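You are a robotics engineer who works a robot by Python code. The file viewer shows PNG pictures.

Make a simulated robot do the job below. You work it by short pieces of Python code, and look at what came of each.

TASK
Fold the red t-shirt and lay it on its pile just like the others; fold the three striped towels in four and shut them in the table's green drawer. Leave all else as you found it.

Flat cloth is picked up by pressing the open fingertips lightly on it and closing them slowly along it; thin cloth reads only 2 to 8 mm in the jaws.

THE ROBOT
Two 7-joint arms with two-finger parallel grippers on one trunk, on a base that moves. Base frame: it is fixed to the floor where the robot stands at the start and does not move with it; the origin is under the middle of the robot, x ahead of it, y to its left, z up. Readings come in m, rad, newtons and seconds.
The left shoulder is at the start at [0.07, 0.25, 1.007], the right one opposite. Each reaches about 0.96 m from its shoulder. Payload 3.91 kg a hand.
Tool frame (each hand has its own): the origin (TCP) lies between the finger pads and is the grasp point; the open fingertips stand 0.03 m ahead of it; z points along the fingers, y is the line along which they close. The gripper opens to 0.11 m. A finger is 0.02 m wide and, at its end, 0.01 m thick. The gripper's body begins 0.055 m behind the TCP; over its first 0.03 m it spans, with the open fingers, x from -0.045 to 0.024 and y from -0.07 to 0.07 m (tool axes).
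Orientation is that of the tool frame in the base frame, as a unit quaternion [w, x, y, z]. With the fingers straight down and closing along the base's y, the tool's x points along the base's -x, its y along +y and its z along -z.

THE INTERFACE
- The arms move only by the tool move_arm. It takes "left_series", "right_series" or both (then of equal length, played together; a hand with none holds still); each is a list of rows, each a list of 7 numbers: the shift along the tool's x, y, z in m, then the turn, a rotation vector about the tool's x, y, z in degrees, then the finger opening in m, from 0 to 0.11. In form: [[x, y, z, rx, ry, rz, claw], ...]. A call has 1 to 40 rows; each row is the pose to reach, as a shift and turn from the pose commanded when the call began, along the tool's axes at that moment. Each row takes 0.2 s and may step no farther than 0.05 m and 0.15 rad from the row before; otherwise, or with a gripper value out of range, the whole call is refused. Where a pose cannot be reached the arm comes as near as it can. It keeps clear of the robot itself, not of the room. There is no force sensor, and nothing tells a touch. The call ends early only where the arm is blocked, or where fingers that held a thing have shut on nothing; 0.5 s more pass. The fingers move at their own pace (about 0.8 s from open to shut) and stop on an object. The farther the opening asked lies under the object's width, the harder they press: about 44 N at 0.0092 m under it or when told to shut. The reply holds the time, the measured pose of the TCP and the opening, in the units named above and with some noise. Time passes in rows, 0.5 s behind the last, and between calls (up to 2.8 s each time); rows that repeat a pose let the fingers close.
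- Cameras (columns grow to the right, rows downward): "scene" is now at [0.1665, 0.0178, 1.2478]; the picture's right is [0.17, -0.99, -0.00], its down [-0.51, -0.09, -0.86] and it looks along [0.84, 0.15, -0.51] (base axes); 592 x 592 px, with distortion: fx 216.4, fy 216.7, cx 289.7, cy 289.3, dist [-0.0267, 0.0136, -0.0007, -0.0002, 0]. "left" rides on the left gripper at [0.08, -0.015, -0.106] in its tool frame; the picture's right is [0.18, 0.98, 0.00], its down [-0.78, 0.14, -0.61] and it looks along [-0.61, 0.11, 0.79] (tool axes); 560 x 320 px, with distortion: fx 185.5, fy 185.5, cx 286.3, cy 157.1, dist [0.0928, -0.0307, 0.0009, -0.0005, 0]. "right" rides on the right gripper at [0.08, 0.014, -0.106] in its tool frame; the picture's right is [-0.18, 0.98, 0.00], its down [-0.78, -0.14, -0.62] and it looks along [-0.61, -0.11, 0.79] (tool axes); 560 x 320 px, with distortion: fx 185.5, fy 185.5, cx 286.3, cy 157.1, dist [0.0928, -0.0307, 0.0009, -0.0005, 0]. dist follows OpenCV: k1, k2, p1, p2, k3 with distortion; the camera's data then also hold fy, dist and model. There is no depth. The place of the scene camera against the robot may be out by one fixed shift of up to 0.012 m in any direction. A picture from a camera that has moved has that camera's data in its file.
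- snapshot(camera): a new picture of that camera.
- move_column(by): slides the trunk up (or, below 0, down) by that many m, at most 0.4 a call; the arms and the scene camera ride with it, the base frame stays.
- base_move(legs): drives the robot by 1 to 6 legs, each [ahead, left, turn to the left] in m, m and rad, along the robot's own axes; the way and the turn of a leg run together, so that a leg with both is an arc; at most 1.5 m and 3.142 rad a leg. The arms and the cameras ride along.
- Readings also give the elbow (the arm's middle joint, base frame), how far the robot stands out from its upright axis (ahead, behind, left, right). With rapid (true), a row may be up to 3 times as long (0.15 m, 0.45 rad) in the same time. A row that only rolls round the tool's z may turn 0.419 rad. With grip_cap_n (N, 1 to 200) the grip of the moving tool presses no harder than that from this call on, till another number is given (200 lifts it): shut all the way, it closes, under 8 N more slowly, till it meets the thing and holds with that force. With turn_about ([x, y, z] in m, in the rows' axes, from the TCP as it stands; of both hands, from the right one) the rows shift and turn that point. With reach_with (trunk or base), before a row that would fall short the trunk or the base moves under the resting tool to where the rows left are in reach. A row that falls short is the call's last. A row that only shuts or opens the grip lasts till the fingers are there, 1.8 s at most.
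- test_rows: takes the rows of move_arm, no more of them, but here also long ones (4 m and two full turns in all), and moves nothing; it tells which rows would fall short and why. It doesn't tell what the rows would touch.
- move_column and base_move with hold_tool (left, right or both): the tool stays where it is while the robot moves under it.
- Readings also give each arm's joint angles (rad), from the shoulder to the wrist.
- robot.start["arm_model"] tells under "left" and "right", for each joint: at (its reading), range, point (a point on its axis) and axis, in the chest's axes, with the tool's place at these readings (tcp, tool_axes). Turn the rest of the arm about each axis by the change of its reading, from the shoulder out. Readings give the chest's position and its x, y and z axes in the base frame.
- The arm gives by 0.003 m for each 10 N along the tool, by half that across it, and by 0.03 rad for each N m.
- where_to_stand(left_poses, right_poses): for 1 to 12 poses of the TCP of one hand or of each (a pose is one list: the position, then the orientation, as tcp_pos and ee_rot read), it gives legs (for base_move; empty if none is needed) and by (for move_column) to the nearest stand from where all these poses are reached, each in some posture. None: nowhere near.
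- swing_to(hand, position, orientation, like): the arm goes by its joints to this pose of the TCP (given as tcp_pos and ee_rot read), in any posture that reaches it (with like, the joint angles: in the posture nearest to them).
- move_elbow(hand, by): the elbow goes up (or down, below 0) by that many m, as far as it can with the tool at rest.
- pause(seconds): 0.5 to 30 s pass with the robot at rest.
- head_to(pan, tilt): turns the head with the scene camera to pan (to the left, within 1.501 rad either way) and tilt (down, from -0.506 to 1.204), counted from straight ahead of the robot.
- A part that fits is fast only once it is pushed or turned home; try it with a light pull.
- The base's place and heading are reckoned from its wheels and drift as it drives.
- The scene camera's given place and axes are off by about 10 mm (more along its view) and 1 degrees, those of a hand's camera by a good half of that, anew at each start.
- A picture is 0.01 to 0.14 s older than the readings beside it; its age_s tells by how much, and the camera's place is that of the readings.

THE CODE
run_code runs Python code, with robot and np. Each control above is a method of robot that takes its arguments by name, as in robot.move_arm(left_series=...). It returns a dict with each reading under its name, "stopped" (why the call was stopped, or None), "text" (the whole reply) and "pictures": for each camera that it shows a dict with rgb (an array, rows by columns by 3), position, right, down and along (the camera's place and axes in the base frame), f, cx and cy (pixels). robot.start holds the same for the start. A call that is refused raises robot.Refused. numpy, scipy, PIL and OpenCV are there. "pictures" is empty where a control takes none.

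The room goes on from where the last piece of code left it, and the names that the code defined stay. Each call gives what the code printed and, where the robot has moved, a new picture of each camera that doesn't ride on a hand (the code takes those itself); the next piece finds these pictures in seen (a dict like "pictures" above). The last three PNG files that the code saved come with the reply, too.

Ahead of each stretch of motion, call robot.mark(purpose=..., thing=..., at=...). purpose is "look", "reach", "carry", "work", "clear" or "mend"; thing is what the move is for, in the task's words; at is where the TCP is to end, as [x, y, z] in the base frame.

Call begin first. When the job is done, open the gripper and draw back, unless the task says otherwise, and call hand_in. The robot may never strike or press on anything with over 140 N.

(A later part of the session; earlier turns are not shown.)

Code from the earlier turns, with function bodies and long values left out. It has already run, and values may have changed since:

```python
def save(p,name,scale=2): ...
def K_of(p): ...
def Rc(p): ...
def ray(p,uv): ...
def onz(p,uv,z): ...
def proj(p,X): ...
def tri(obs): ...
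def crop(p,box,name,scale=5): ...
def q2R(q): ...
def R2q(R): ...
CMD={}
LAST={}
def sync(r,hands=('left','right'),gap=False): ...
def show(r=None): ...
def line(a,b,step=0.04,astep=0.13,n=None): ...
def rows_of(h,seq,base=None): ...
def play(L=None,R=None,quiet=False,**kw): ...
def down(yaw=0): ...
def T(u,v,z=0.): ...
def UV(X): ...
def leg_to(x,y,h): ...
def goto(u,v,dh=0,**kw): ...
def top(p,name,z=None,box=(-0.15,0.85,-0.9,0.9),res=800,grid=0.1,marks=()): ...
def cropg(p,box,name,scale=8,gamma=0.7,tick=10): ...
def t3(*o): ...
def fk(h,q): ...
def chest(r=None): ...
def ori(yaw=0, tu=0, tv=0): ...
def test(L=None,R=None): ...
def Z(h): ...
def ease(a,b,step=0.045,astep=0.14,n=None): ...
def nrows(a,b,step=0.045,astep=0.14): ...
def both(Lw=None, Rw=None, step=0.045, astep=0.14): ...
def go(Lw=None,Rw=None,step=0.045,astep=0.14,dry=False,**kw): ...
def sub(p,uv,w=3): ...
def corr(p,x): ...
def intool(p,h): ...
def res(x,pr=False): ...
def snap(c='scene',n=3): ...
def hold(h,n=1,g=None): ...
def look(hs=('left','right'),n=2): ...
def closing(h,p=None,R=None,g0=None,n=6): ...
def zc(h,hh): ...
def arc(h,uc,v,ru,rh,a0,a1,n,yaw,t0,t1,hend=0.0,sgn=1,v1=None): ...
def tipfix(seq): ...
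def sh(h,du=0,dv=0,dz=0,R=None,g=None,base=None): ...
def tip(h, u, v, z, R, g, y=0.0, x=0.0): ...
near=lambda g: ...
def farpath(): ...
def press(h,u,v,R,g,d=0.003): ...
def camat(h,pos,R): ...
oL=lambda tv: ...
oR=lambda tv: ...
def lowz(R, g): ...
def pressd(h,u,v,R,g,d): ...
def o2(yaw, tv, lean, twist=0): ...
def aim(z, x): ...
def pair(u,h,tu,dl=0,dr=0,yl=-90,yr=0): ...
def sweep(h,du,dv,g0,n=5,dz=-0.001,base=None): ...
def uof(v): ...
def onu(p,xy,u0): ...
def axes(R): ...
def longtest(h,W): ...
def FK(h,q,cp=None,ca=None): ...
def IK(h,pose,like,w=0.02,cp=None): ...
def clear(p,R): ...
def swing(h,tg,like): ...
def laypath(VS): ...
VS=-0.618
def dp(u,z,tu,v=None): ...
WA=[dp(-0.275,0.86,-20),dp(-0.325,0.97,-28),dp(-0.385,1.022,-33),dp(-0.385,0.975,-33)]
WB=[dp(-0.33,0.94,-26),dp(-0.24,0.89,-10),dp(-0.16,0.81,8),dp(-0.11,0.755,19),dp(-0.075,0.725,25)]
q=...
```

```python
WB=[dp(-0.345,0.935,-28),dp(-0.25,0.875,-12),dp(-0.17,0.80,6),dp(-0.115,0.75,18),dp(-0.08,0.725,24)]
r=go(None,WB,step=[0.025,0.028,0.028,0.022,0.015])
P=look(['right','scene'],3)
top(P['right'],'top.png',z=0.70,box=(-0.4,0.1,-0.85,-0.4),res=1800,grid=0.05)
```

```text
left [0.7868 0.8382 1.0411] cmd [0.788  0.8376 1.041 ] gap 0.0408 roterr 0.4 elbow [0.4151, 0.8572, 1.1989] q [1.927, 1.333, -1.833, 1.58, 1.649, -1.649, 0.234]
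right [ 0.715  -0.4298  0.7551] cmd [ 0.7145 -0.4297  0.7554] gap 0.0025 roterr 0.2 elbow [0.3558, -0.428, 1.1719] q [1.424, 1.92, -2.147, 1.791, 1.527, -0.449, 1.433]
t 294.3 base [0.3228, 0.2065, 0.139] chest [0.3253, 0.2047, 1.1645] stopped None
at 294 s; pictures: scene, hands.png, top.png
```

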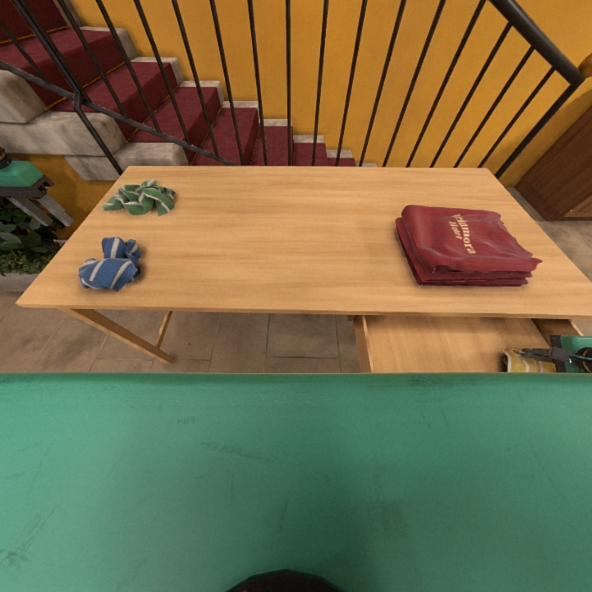

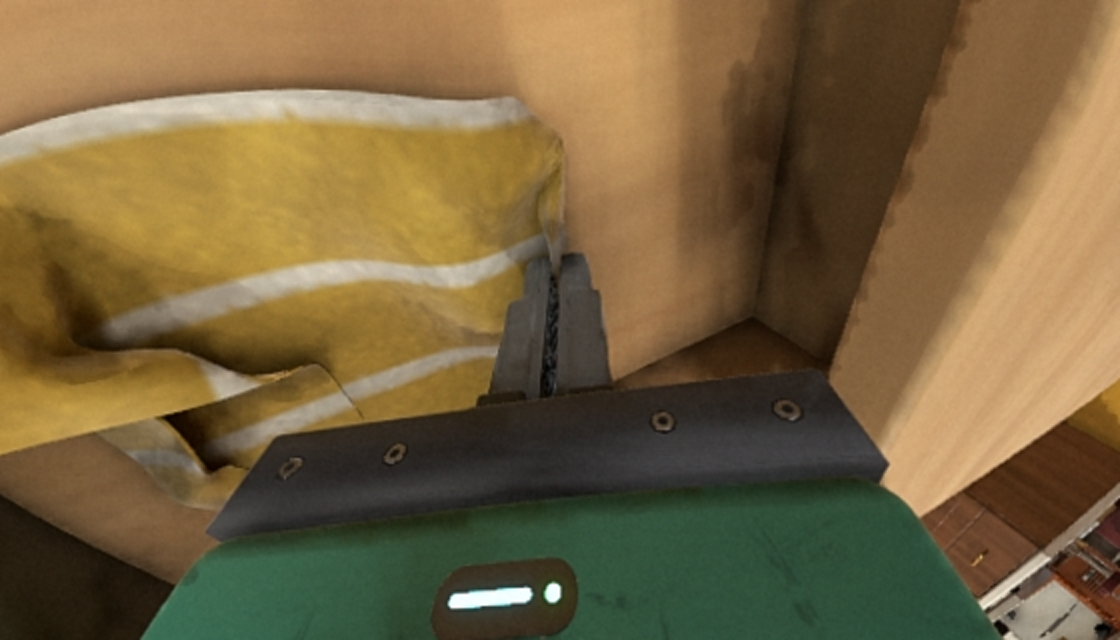

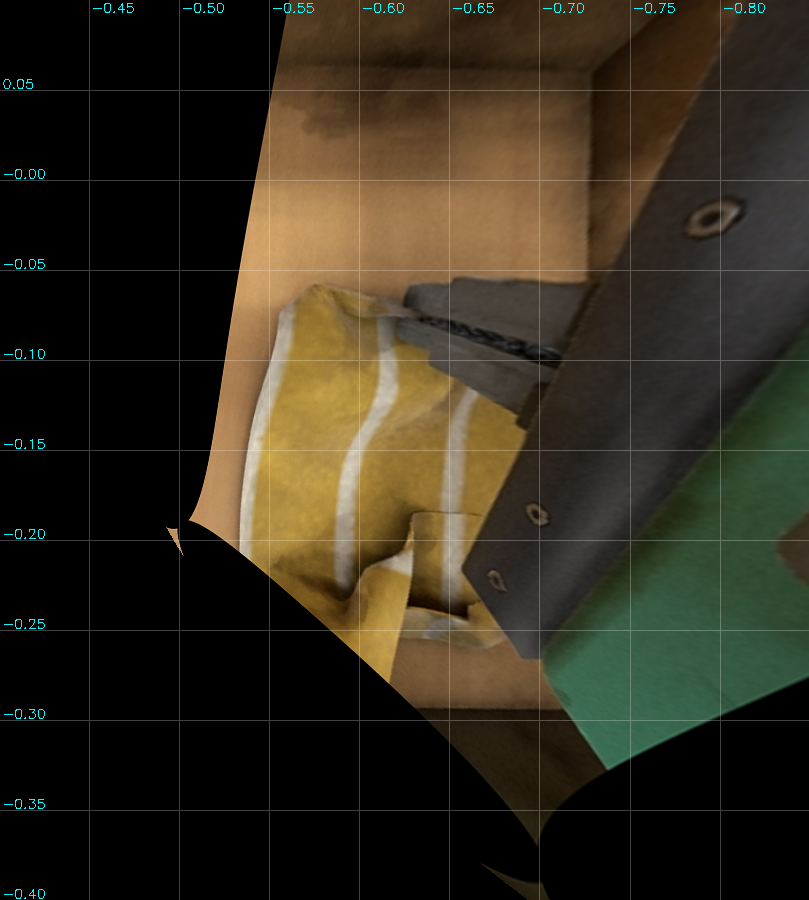

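```python
W=[dp(-0.115,0.795,12,-0.622),dp(-0.16,0.85,0,-0.622),dp(-0.195,0.882,-8,-0.622)]
r=go(None,W,step=[0.03,0.025,0.02])
P=look(['right','scene'],3)
top(P['right'],'top.png',z=0.70,box=(-0.4,0.1,-0.85,-0.4),res=1800,grid=0.05)
```

```text
left [0.786  0.8386 1.0412] cmd [0.788  0.8376 1.041 ] gap 0.0408 roterr 0.5 elbow [0.4149, 0.8572, 1.201] q [1.925, 1.333, -1.834, 1.58, 1.649, -1.646, 0.232]
right [ 0.6176 -0.4459  0.9154] cmd [ 0.6172 -0.446   0.9147] gap 0.0023 roterr 0.2 elbow [0.2929, -0.408, 1.2229] q [1.265, 2.112, -1.6, 1.944, 1.592, -1.381, 1.426]
t 296.7 base [0.3228, 0.2065, 0.141] chest [0.3247, 0.2048, 1.1661] stopped None
at 297 s; pictures: scene, hands.png, top.png
```

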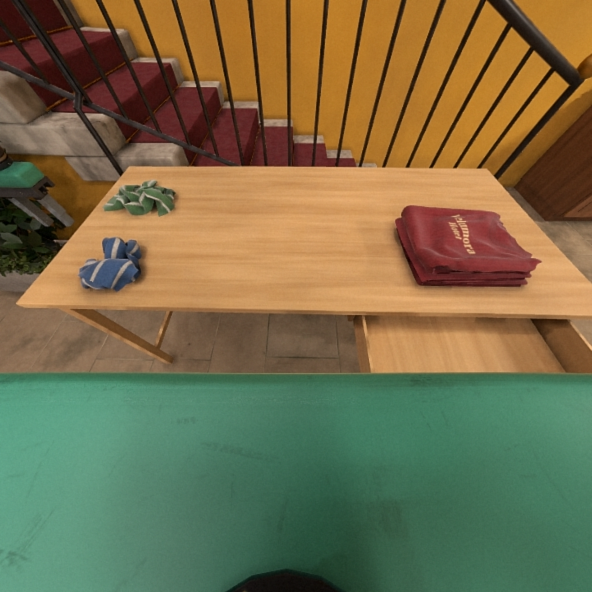

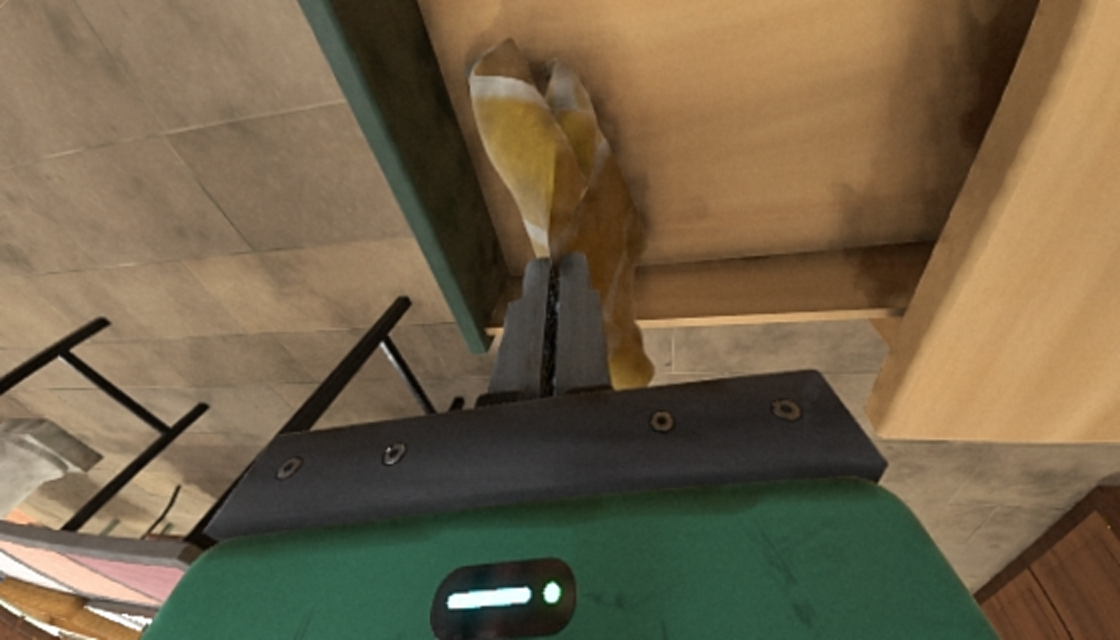

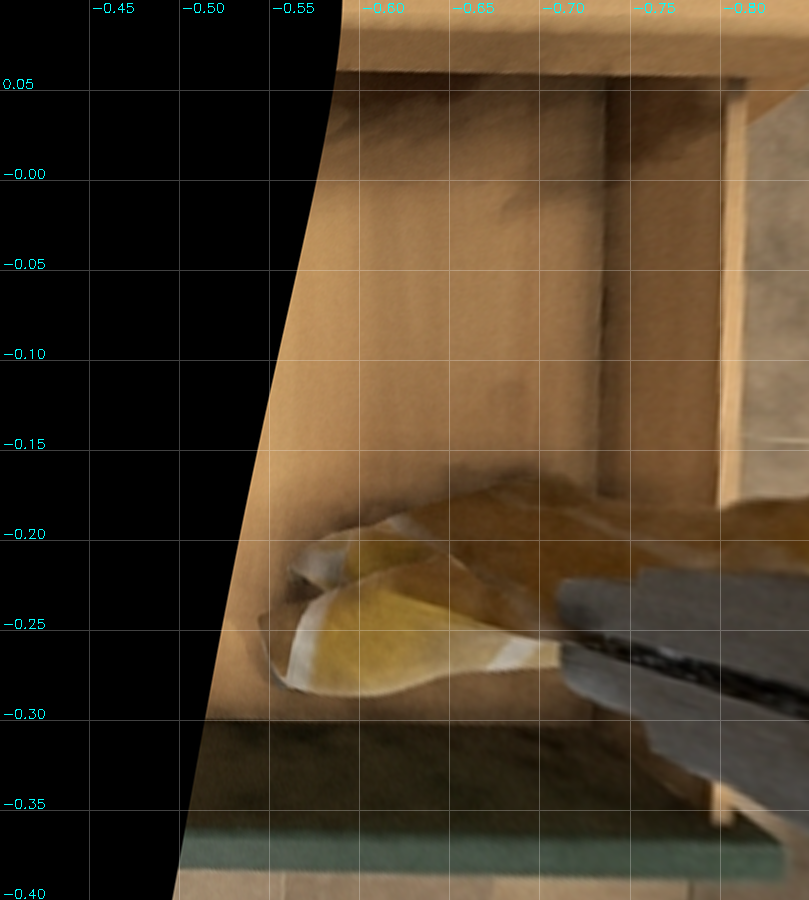

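```python
W=[dp(-0.15,0.85,0,-0.622),dp(-0.105,0.80,8,-0.622),dp(-0.08,0.765,14,-0.622)]
r=go(None,W,step=[0.02,0.023,0.022])
P=look(['right','scene'],3)
top(P['right'],'top.png',z=0.70,box=(-0.4,0.1,-0.85,-0.4),res=1800,grid=0.05)
```

```text
left [0.7862 0.8385 1.0413] cmd [0.788  0.8376 1.041 ] gap 0.0408 roterr 0.4 elbow [0.4141, 0.8572, 1.1989] q [1.929, 1.333, -1.831, 1.58, 1.649, -1.651, 0.234]
right [ 0.7197 -0.4325  0.797 ] cmd [ 0.7199 -0.433   0.7971] gap 0.0023 roterr 0.2 elbow [0.36, -0.4291, 1.1821] q [1.36, 1.918, -1.937, 1.808, 1.539, -0.761, 1.473]
t 299.5 base [0.3228, 0.2065, 0.139] chest [0.325, 0.2047, 1.1636] stopped None
at 300 s; pictures: scene, hands.png, top.png
```

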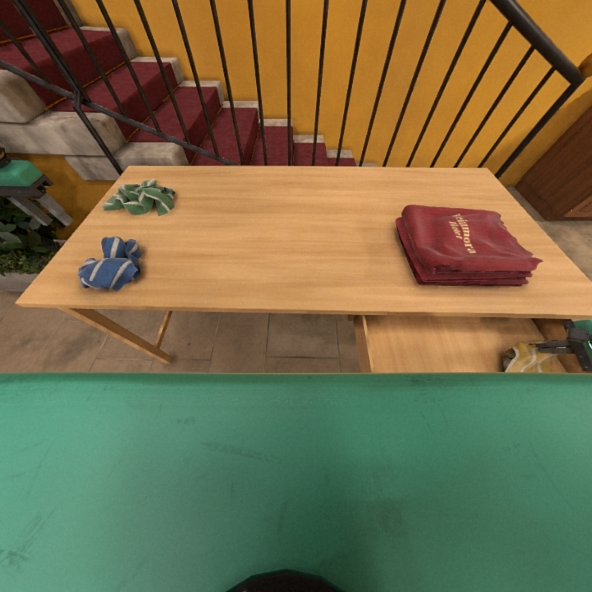

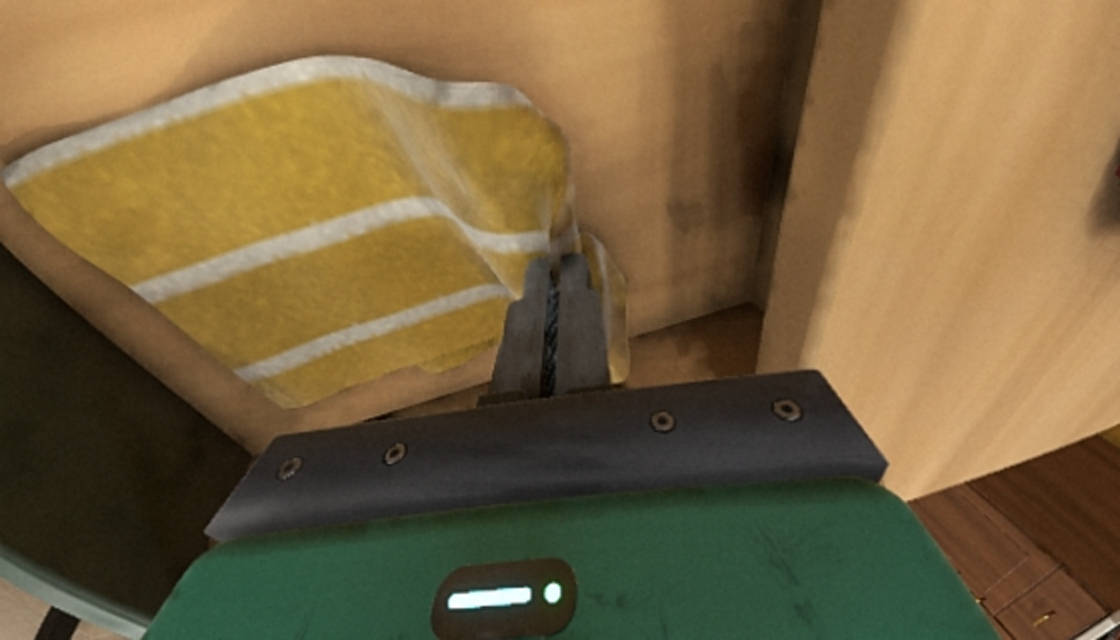

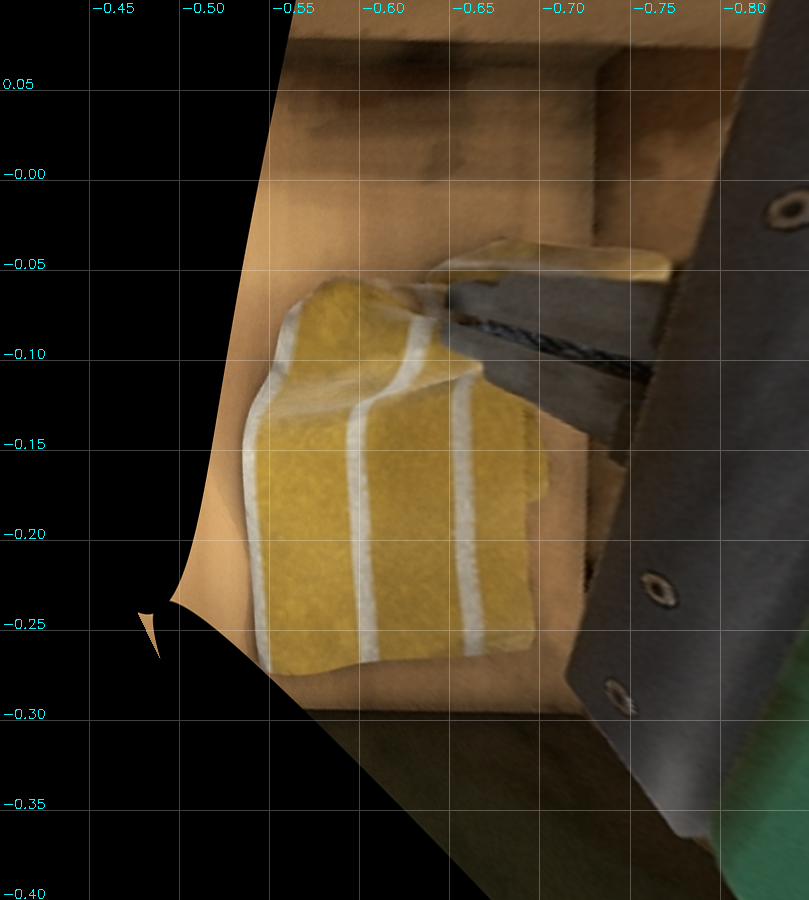

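```python
P=look(['right','scene'],10)
cropg(P['right'],(100,130,270,220),'c.png',7,0.7)
cropg(P['right'],(0,10,200,150),'c2.png',6,0.7)
cropg(P['scene'],(490,330,570,380),'c3.png',12,0.8)
```

```text
at 300 s; pictures: c.png, c2.png, c3.png
```

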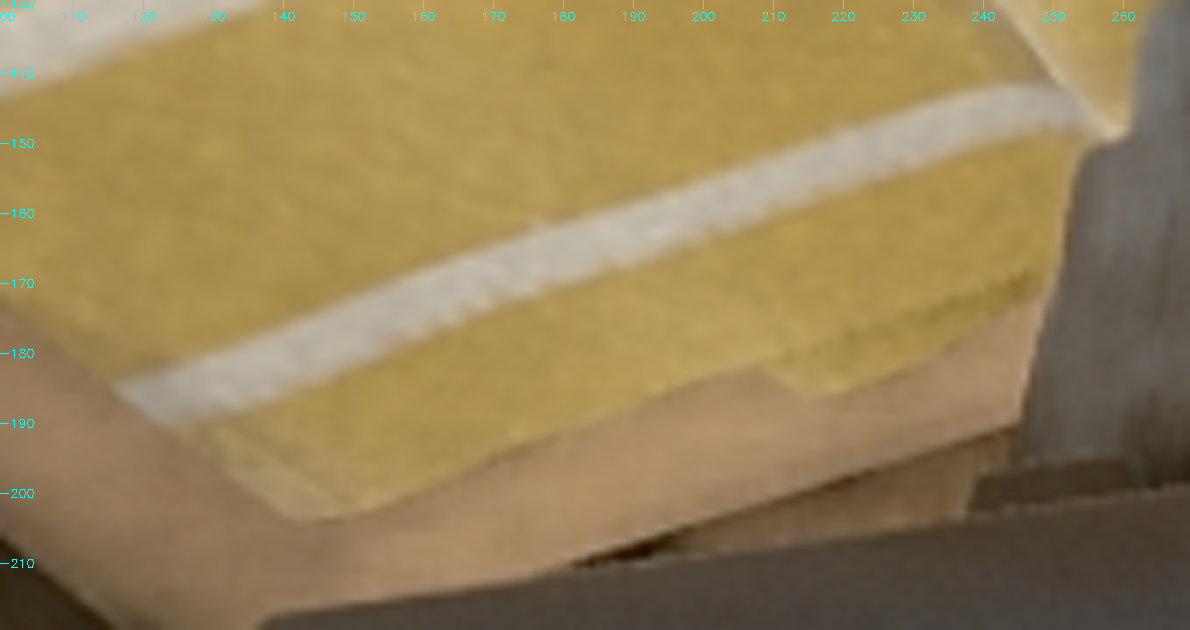

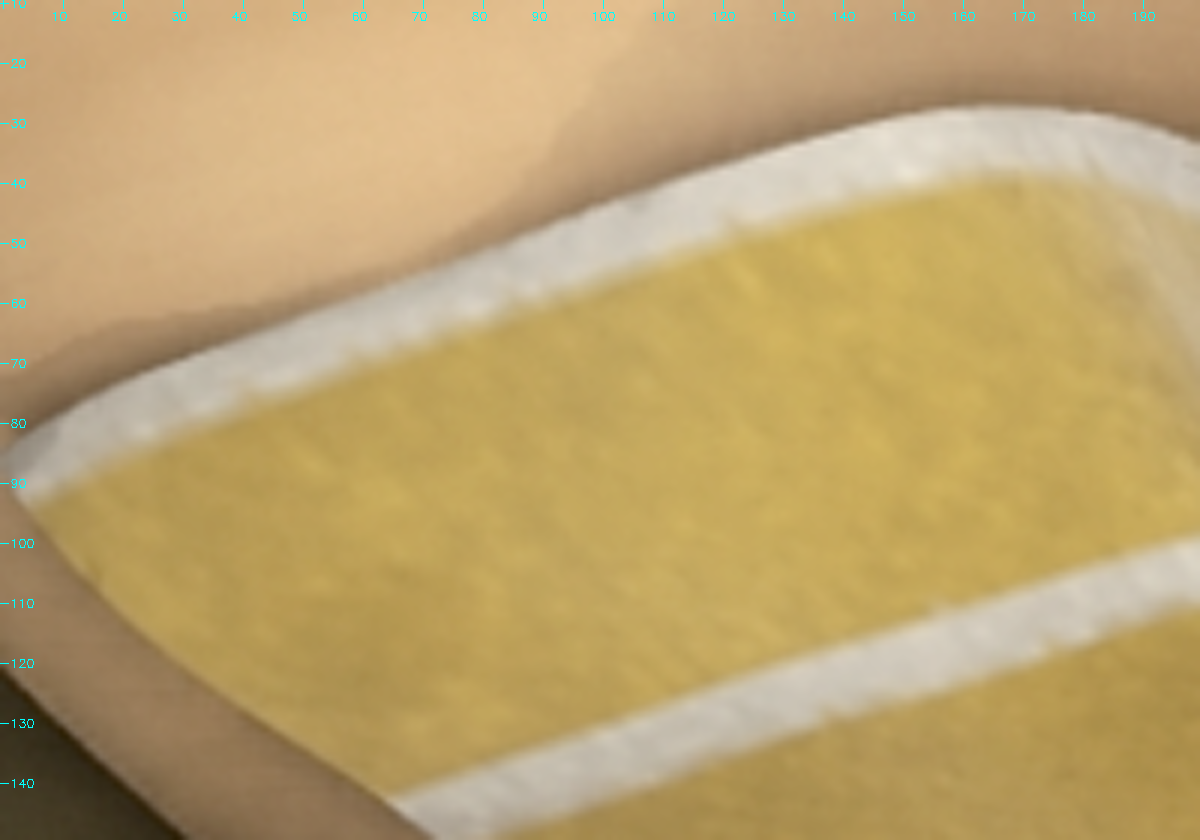

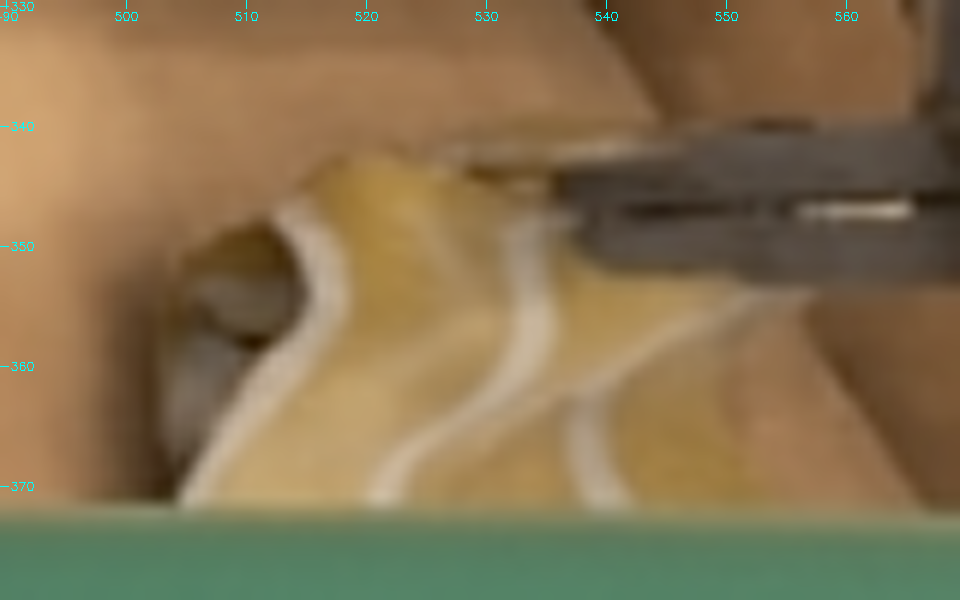

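```python
def wp(u,v,z,yaw,tu=0,tv=0,g=0.0): return tip('right',u,v,z,ori(yaw,tu,tv),g)
WD=[wp(-0.075,-0.58,0.80,-72,10),wp(-0.10,-0.51,0.82,-47,3),wp(-0.15,-0.43,0.82,-22),wp(-0.20,-0.35,0.812,-6),wp(-0.22,-0.28,0.778,-1),wp(-0.222,-0.225,0.735,-1)]
for dz in (0.1,0.15):
    cp=np.array(LAST['chest position'])+[0,0,dz]
    q=np.array(LAST['right_joint angles']); print(dz)
    for w in [CMD['right']]+WD+[wp(-0.222,-0.195,0.712,-1),wp(-0.2,-0.2,0.82,-1),wp(-0.08,-0.15,0.9,-1)]:
        q,e=IK('right',w,q,cp=cp); print('   ',q.round(2),round(e,3),UV(FK('right',q,cp)[2][3]).round(2))
```

```text
0.1
    [ 1.27  1.71 -2.15  1.64  1.59 -0.45  1.49] 0.0 [-0.37 -0.59  1.27]
    [ 1.28  1.76 -2.04  1.8   1.41 -0.65  1.37] 0.0 [-0.38 -0.58  1.27]
    [ 1.25  1.77 -1.98  2.01  1.26 -0.85  1.16] 0.0 [-0.39 -0.58  1.28]
    [ 1.19  1.77 -2.02  2.23  1.05 -0.9   1.02] 0.0 [-0.39 -0.58  1.28]
    [ 1.11  1.69 -2.13  2.42  0.72 -0.93  1.12] 0.0 [-0.36 -0.59  1.27]
    [ 0.96  1.42 -2.17  2.45  0.44 -1.01  1.45] 0.0 [-0.27 -0.58  1.21]
    [ 0.84  1.16 -2.13  2.37  0.35 -1.11  1.66] 0.0 [-0.2  -0.55  1.14]
    [ 0.79  1.04 -2.11  2.31  0.33 -1.15  1.73] 0.0 [-0.18 -0.52  1.1 ]
    [ 0.98  1.16 -2.03  2.49  0.65 -1.24  1.57] 0.241 [-0.19 -0.55  1.16]
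    [ 1.26  1.   -1.8   2.48  1.08 -1.41  1.56] 0.0 [-0.11 -0.51  1.19]
0.15
    [ 1.14  1.58 -2.17  1.54  1.7  -0.29  1.46] 0.0 [-0.32 -0.59  1.3 ]
    [ 1.18  1.65 -2.09  1.71  1.4  -0.5   1.42] 0.0 [-0.34 -0.59  1.31]
    [ 1.18  1.67 -2.04  1.92  1.21 -0.72  1.23] 0.0 [-0.35 -0.59  1.31]
    [ 1.13  1.66 -2.09  2.14  0.96 -0.78  1.12] 0.0 [-0.35 -0.59  1.31]
    [ 1.03  1.56 -2.17  2.31  0.6  -0.84  1.26] 0.0 [-0.32 -0.59  1.29]
    [ 0.88  1.31 -2.17  2.32  0.36 -0.95  1.53] 0.0 [-0.24 -0.57  1.23]
    [ 0.77  1.08 -2.13  2.23  0.3  -1.04  1.7 ] 0.0 [-0.19 -0.53  1.16]
    [ 0.72  0.97 -2.1   2.17  0.3  -1.07  1.75] 0.0 [-0.18 -0.51  1.13]
    [ 0.89  1.12 -2.07  2.45  0.46 -1.21  1.65] 0.0 [-0.19 -0.54  1.19]
    [ 1.17  0.98 -1.85  2.4   0.96 -1.35  1.55] 0.0 [-0.11 -0.51  1.22]
at 300 s; pictures: none, as the robot has not moved
```

```python
robot.mark(purpose='mend',thing='yellow striped towel',at=[float(x) for x in T(-0.222,-0.2,0.745)])
r=robot.move_column(by=0.15,hold_tool='both'); print(r['stopped']); sync(r); show()
r=go(None,WD,step=0.025,dry=True)
if 'every' in r['text']:
    r=go(None,WD,step=0.025)
    P=look(['right'],3)
    top(P['right'],'top.png',z=0.70,box=(-0.4,0.1,-0.65,-0.1),res=1800,grid=0.05)
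```

```text
None
left [0.7864 0.8389 1.0403] cmd [0.7864 0.8389 1.0403] gap 0.0408 roterr 0.0 elbow [0.425, 0.8571, 1.325] q [1.71, 1.318, -1.962, 1.567, 1.609, -1.311, 0.23]
right [ 0.7198 -0.4324  0.7966] cmd [ 0.7198 -0.4324  0.7966] gap 0.0023 roterr 0.0 elbow [0.4829, -0.4298, 1.301] q [1.197, 1.587, -2.238, 1.545, 1.689, -0.286, 1.466]
t 302.3 base [0.3228, 0.2065, 0.139] chest [0.3259, 0.2046, 1.3155] stopped None
every row is in reach
left [0.7862 0.8398 1.0406] cmd [0.7864 0.8389 1.0403] gap 0.0408 roterr 0.2 elbow [0.4238, 0.8571, 1.324] q [1.712, 1.319, -1.962, 1.569, 1.609, -1.312, 0.23]
right [ 0.5358 -0.0576  0.767 ] cmd [ 0.5363 -0.0561  0.768 ] gap 0.0023 roterr 0.2 elbow [0.598, -0.361, 1.161] q [0.745, 1.091, -2.112, 2.234, 0.284, -1.042, 1.695]
t 307.7 base [0.3228, 0.2065, 0.139] chest [0.326, 0.206, 1.3149] stopped None
at 308 s; pictures: scene, hands.png, top.png
```

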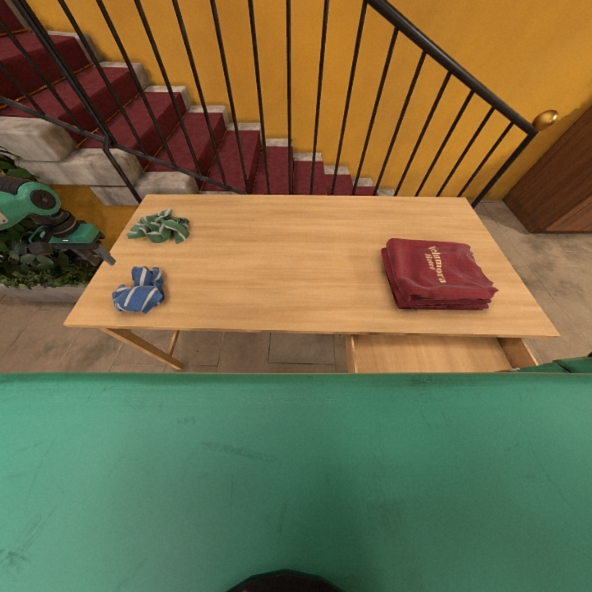

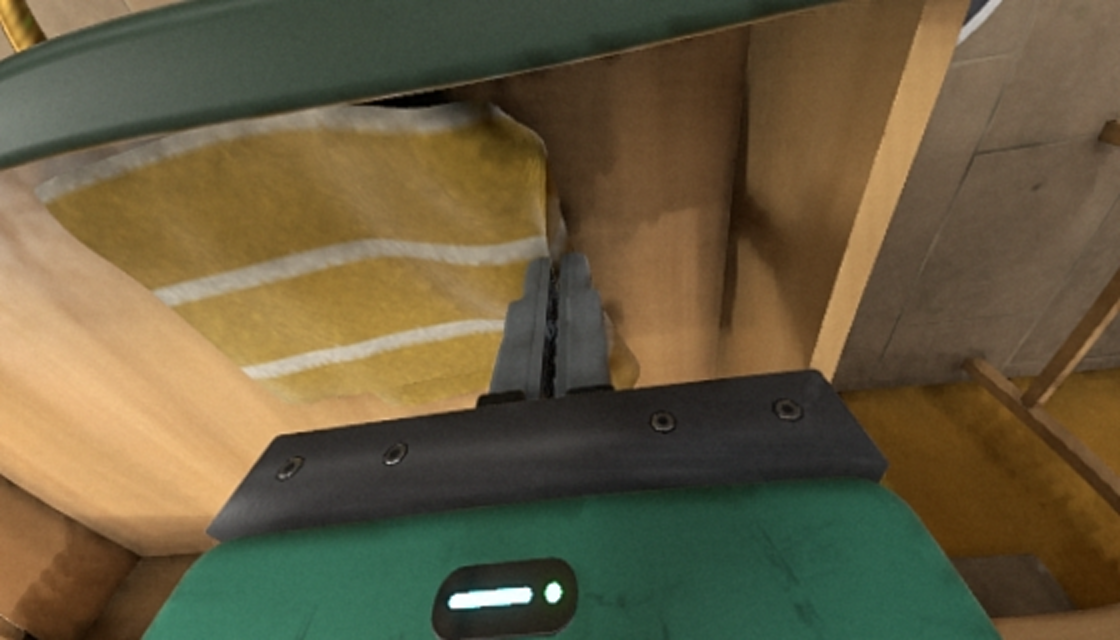

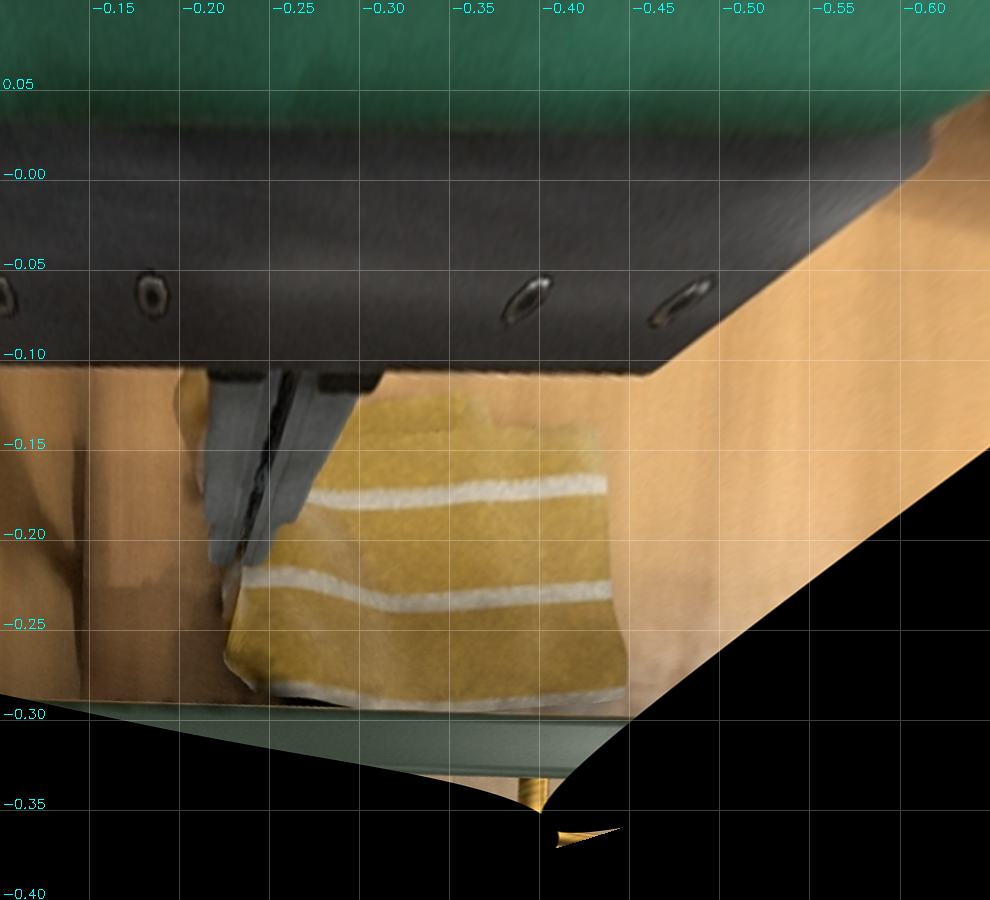

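```python
W=[wp(-0.19,-0.27,0.80,-1),wp(-0.135,-0.315,0.885,-1),wp(-0.10,-0.305,0.935,-1),wp(-0.095,-0.29,0.955,-1)]
r=go(None,W,step=[0.035,0.035,0.025,0.012],dry=True)
if 'every' in r['text']:
    robot.mark(purpose='mend',thing='yellow striped towel',at=[float(x) for x in T(-0.08,-0.69,0.745)])
    r=go(None,W,step=[0.035,0.035,0.025,0.012])
    P=look(['right','scene','left'],2)
    cropg(P['scene'],(340,300,500,380),'c2.png',7,0.8)
```

```text
every row is in reach
left [0.7864 0.8396 1.0407] cmd [0.7864 0.8389 1.0403] gap 0.0408 roterr 0.1 elbow [0.4238, 0.8571, 1.324] q [1.714, 1.319, -1.96, 1.569, 1.609, -1.314, 0.23]
right [ 0.6697 -0.106   0.9873] cmd [ 0.6705 -0.1046  0.988 ] gap 0.0023 roterr 0.2 elbow [0.5172, -0.423, 1.298] q [1.267, 1.515, -1.808, 2.487, 1.115, -1.267, 1.072]
t 310.7 base [0.3228, 0.2065, 0.139] chest [0.326, 0.2055, 1.3144] stopped None
at 312 s; pictures: scene, hands.png, c2.png
```

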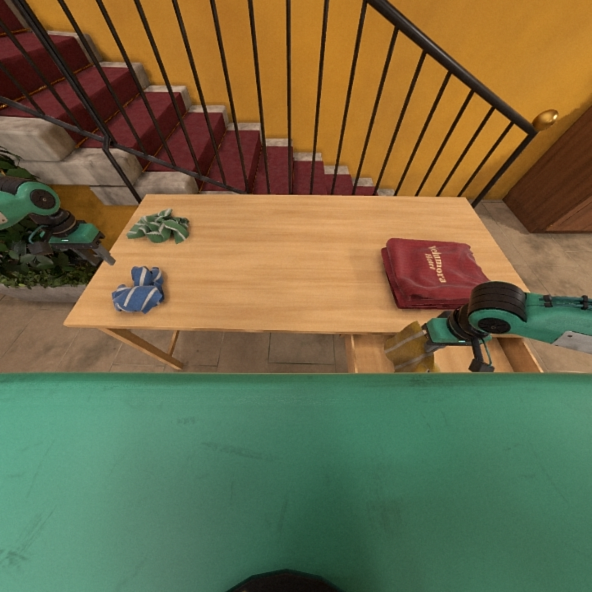

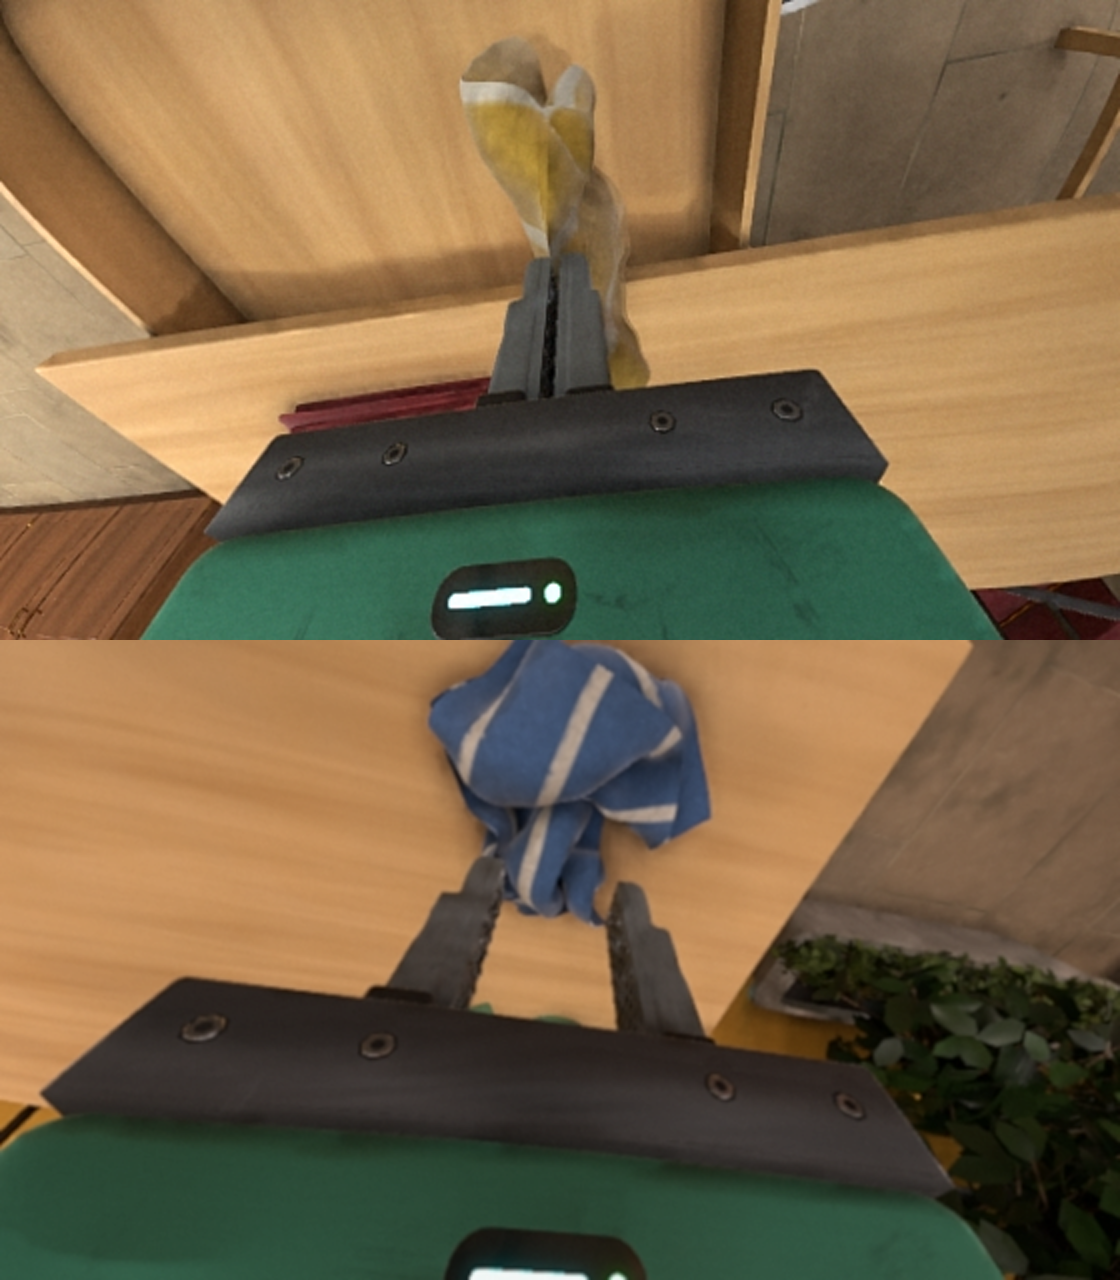

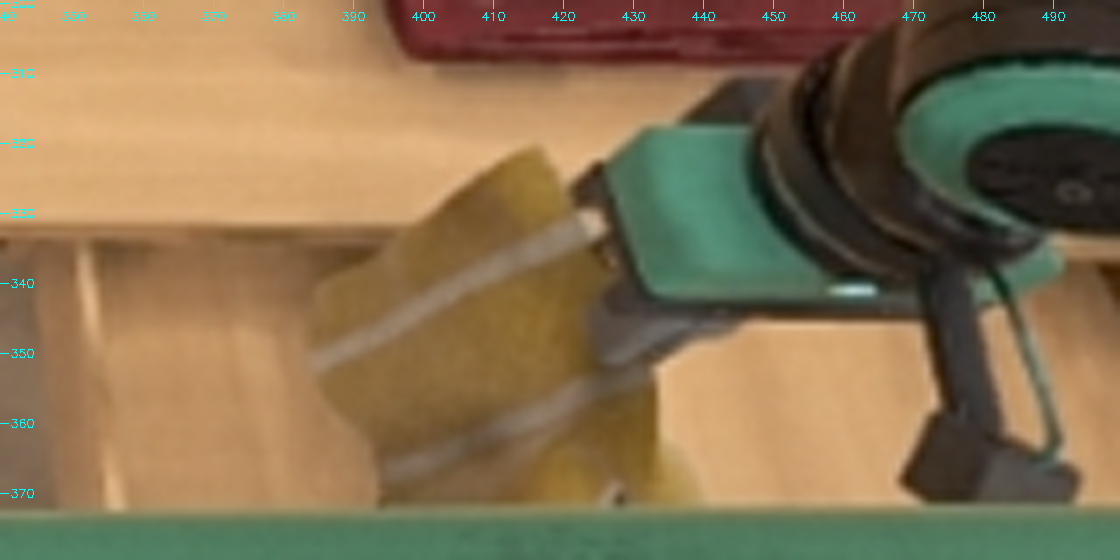

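```python
def onv(p,xy,v0):
    o=UV(np.array(p['position'])); q=UV(onz(p,xy,0.5).ravel()); d=q-o
    return o+d*(v0-o[1])/d[1]
S=P['scene']
for v0 in (-0.255,-0.27,-0.285):
    print(v0,[onv(S,xy,v0).round(3).tolist() for xy in [(384.5,341),(384.5,351.5),(393.5,368),(417,320.5),(424,331)]])
P2=look(['right'],1)
cropg(P2['right'],(200,0,360,210),'c.png',5,0.7)
```

```text
-0.255 [[-0.018, -0.255, 0.788], [-0.048, -0.255, 0.769], [-0.112, -0.255, 0.807], [-0.039, -0.255, 1.002], [-0.072, -0.255, 1.015]]
-0.27 [[-0.006, -0.27, 0.755], [-0.038, -0.27, 0.735], [-0.104, -0.27, 0.775], [-0.028, -0.27, 0.978], [-0.063, -0.27, 0.992]]
-0.285 [[0.006, -0.285, 0.721], [-0.028, -0.285, 0.7], [-0.097, -0.285, 0.742], [-0.017, -0.285, 0.955], [-0.054, -0.285, 0.969]]
at 314 s; pictures: hands.png, c.png
```

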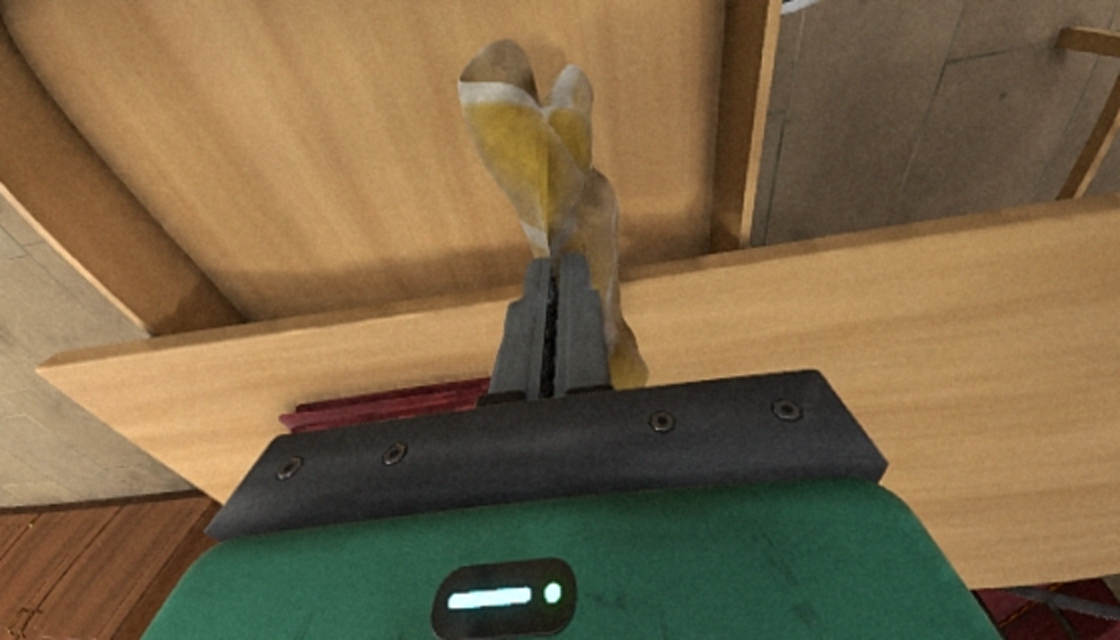

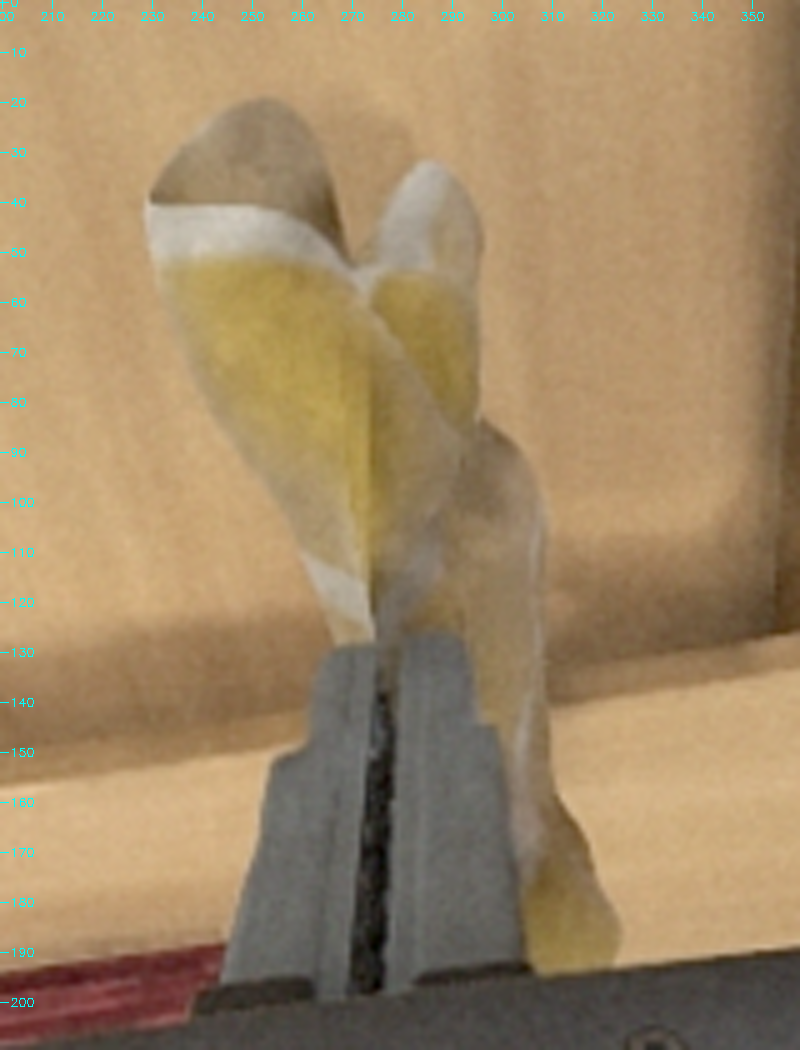

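```python
ZD=0.696
W=[wp(-0.10,-0.33,ZD+0.238,-1,-7),wp(-0.10,-0.43,ZD+0.205,-1,-12,5),wp(-0.098,-0.53,ZD+0.170,-1,-10,8),wp(-0.09,-0.60,ZD+0.125,-1,-5,8),wp(-0.083,-0.655,ZD+0.06,-1,0,6)]
r=go(None,W,step=[0.022,0.034,0.036,0.03,0.025],dry=True)
if 'every' in r['text']:
    robot.mark(purpose='carry',thing='yellow striped towel',at=[float(x) for x in T(-0.08,-0.69,0.745)])
    r=go(None,W,step=[0.022,0.034,0.036,0.03,0.025])
    P=look(['right','scene'],3)
    top(P['right'],'top.png',z=0.70,box=(-0.3,0.1,-0.8,-0.3),res=2000,grid=0.05)
    cropg(P['scene'],(400,320,540,380),'c2.png',8,0.8)
```

```text
every row is in reach
left [0.7865 0.8385 1.0412] cmd [0.7864 0.8389 1.0403] gap 0.0408 roterr 0.1 elbow [0.425, 0.8569, 1.3259] q [1.731, 1.318, -1.984, 1.569, 1.614, -1.307, 0.23]
right [ 0.7285 -0.4703  0.7886] cmd [ 0.7287 -0.4683  0.7888] gap 0.0023 roterr 0.3 elbow [0.525, -0.4199, 1.2811] q [1.122, 1.468, -2.142, 1.278, 2.094, -0.639, -0.475]
t 317.6 base [0.3228, 0.2065, 0.139] chest [0.3261, 0.2042, 1.3152] stopped None
at 318 s; pictures: scene, hands.png, top.png, c2.png
```

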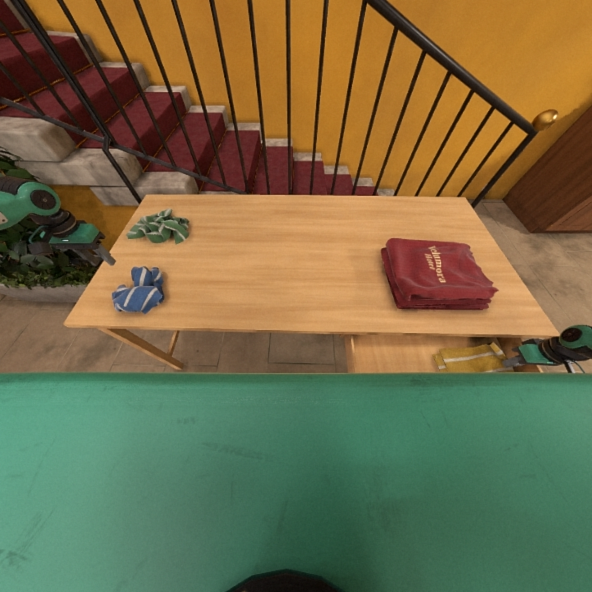

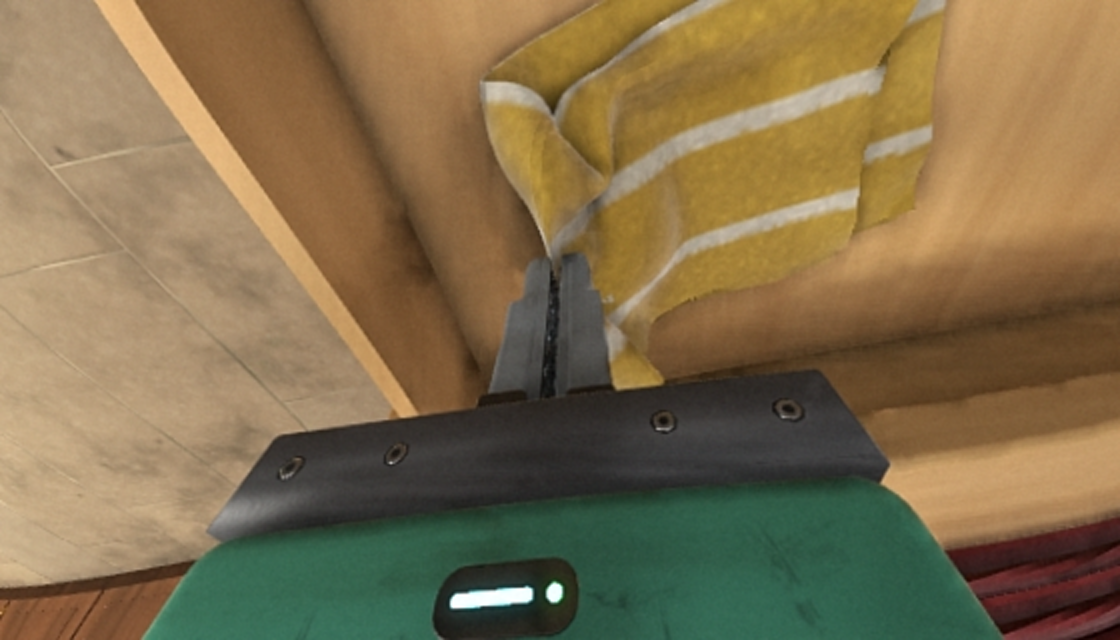

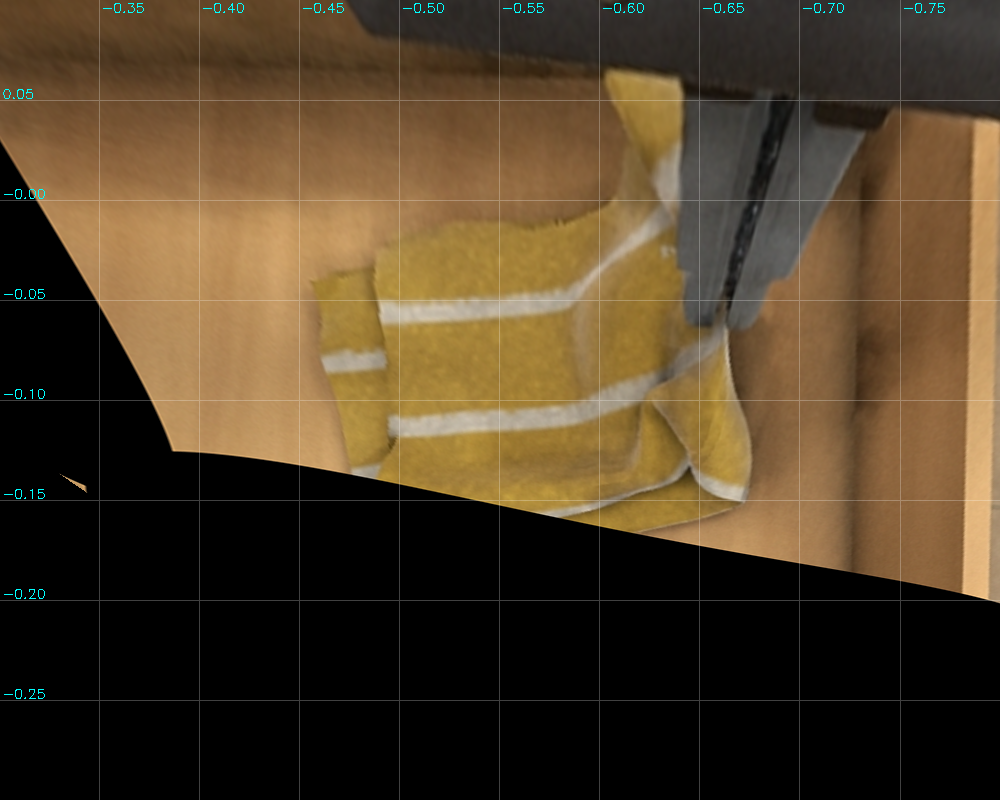

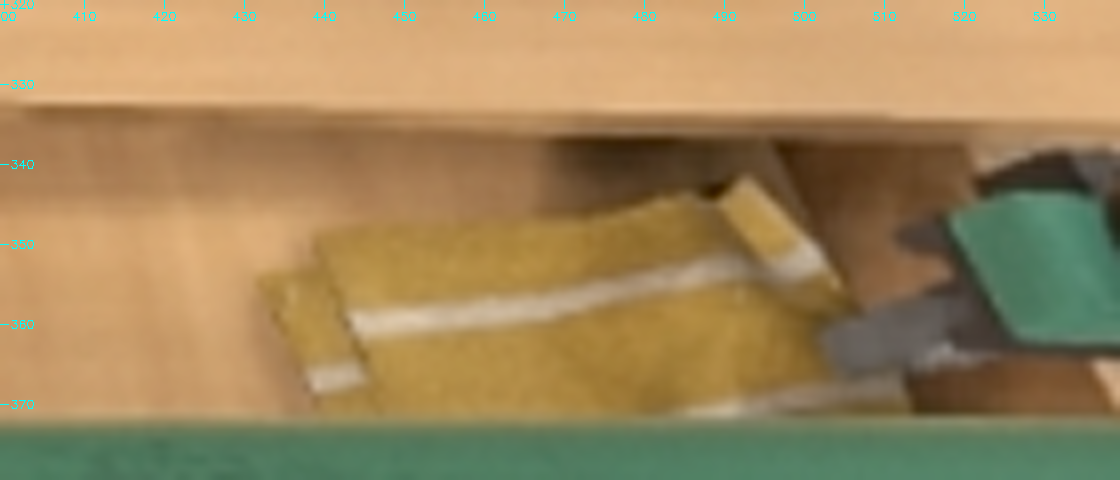

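```python
W=[wp(-0.082,-0.668,ZD+0.035,-1,0,6),wp(-0.082,-0.673,ZD+0.016,-1,0,5)]
r=go(None,W,step=0.014)
P=look(['right','scene'],3)
top(P['right'],'top.png',z=0.70,box=(-0.3,0.1,-0.8,-0.3),res=2000,grid=0.05)
cropg(P['scene'],(400,320,540,380),'c2.png',8,0.8)
```

```text
left [0.7864 0.8387 1.0412] cmd [0.7864 0.8389 1.0403] gap 0.0408 roterr 0.1 elbow [0.425, 0.8569, 1.3259] q [1.731, 1.318, -1.984, 1.569, 1.614, -1.307, 0.23]
right [ 0.7324 -0.4869  0.745 ] cmd [ 0.7319 -0.4856  0.7449] gap 0.0023 roterr 0.3 elbow [0.556, -0.4061, 1.2479] q [0.963, 1.351, -2.107, 1.107, 2.316, -0.581, -0.646]
t 319.6 base [0.3228, 0.2065, 0.139] chest [0.326, 0.2043, 1.3152] stopped None
at 320 s; pictures: scene, hands.png, top.png, c2.png
```

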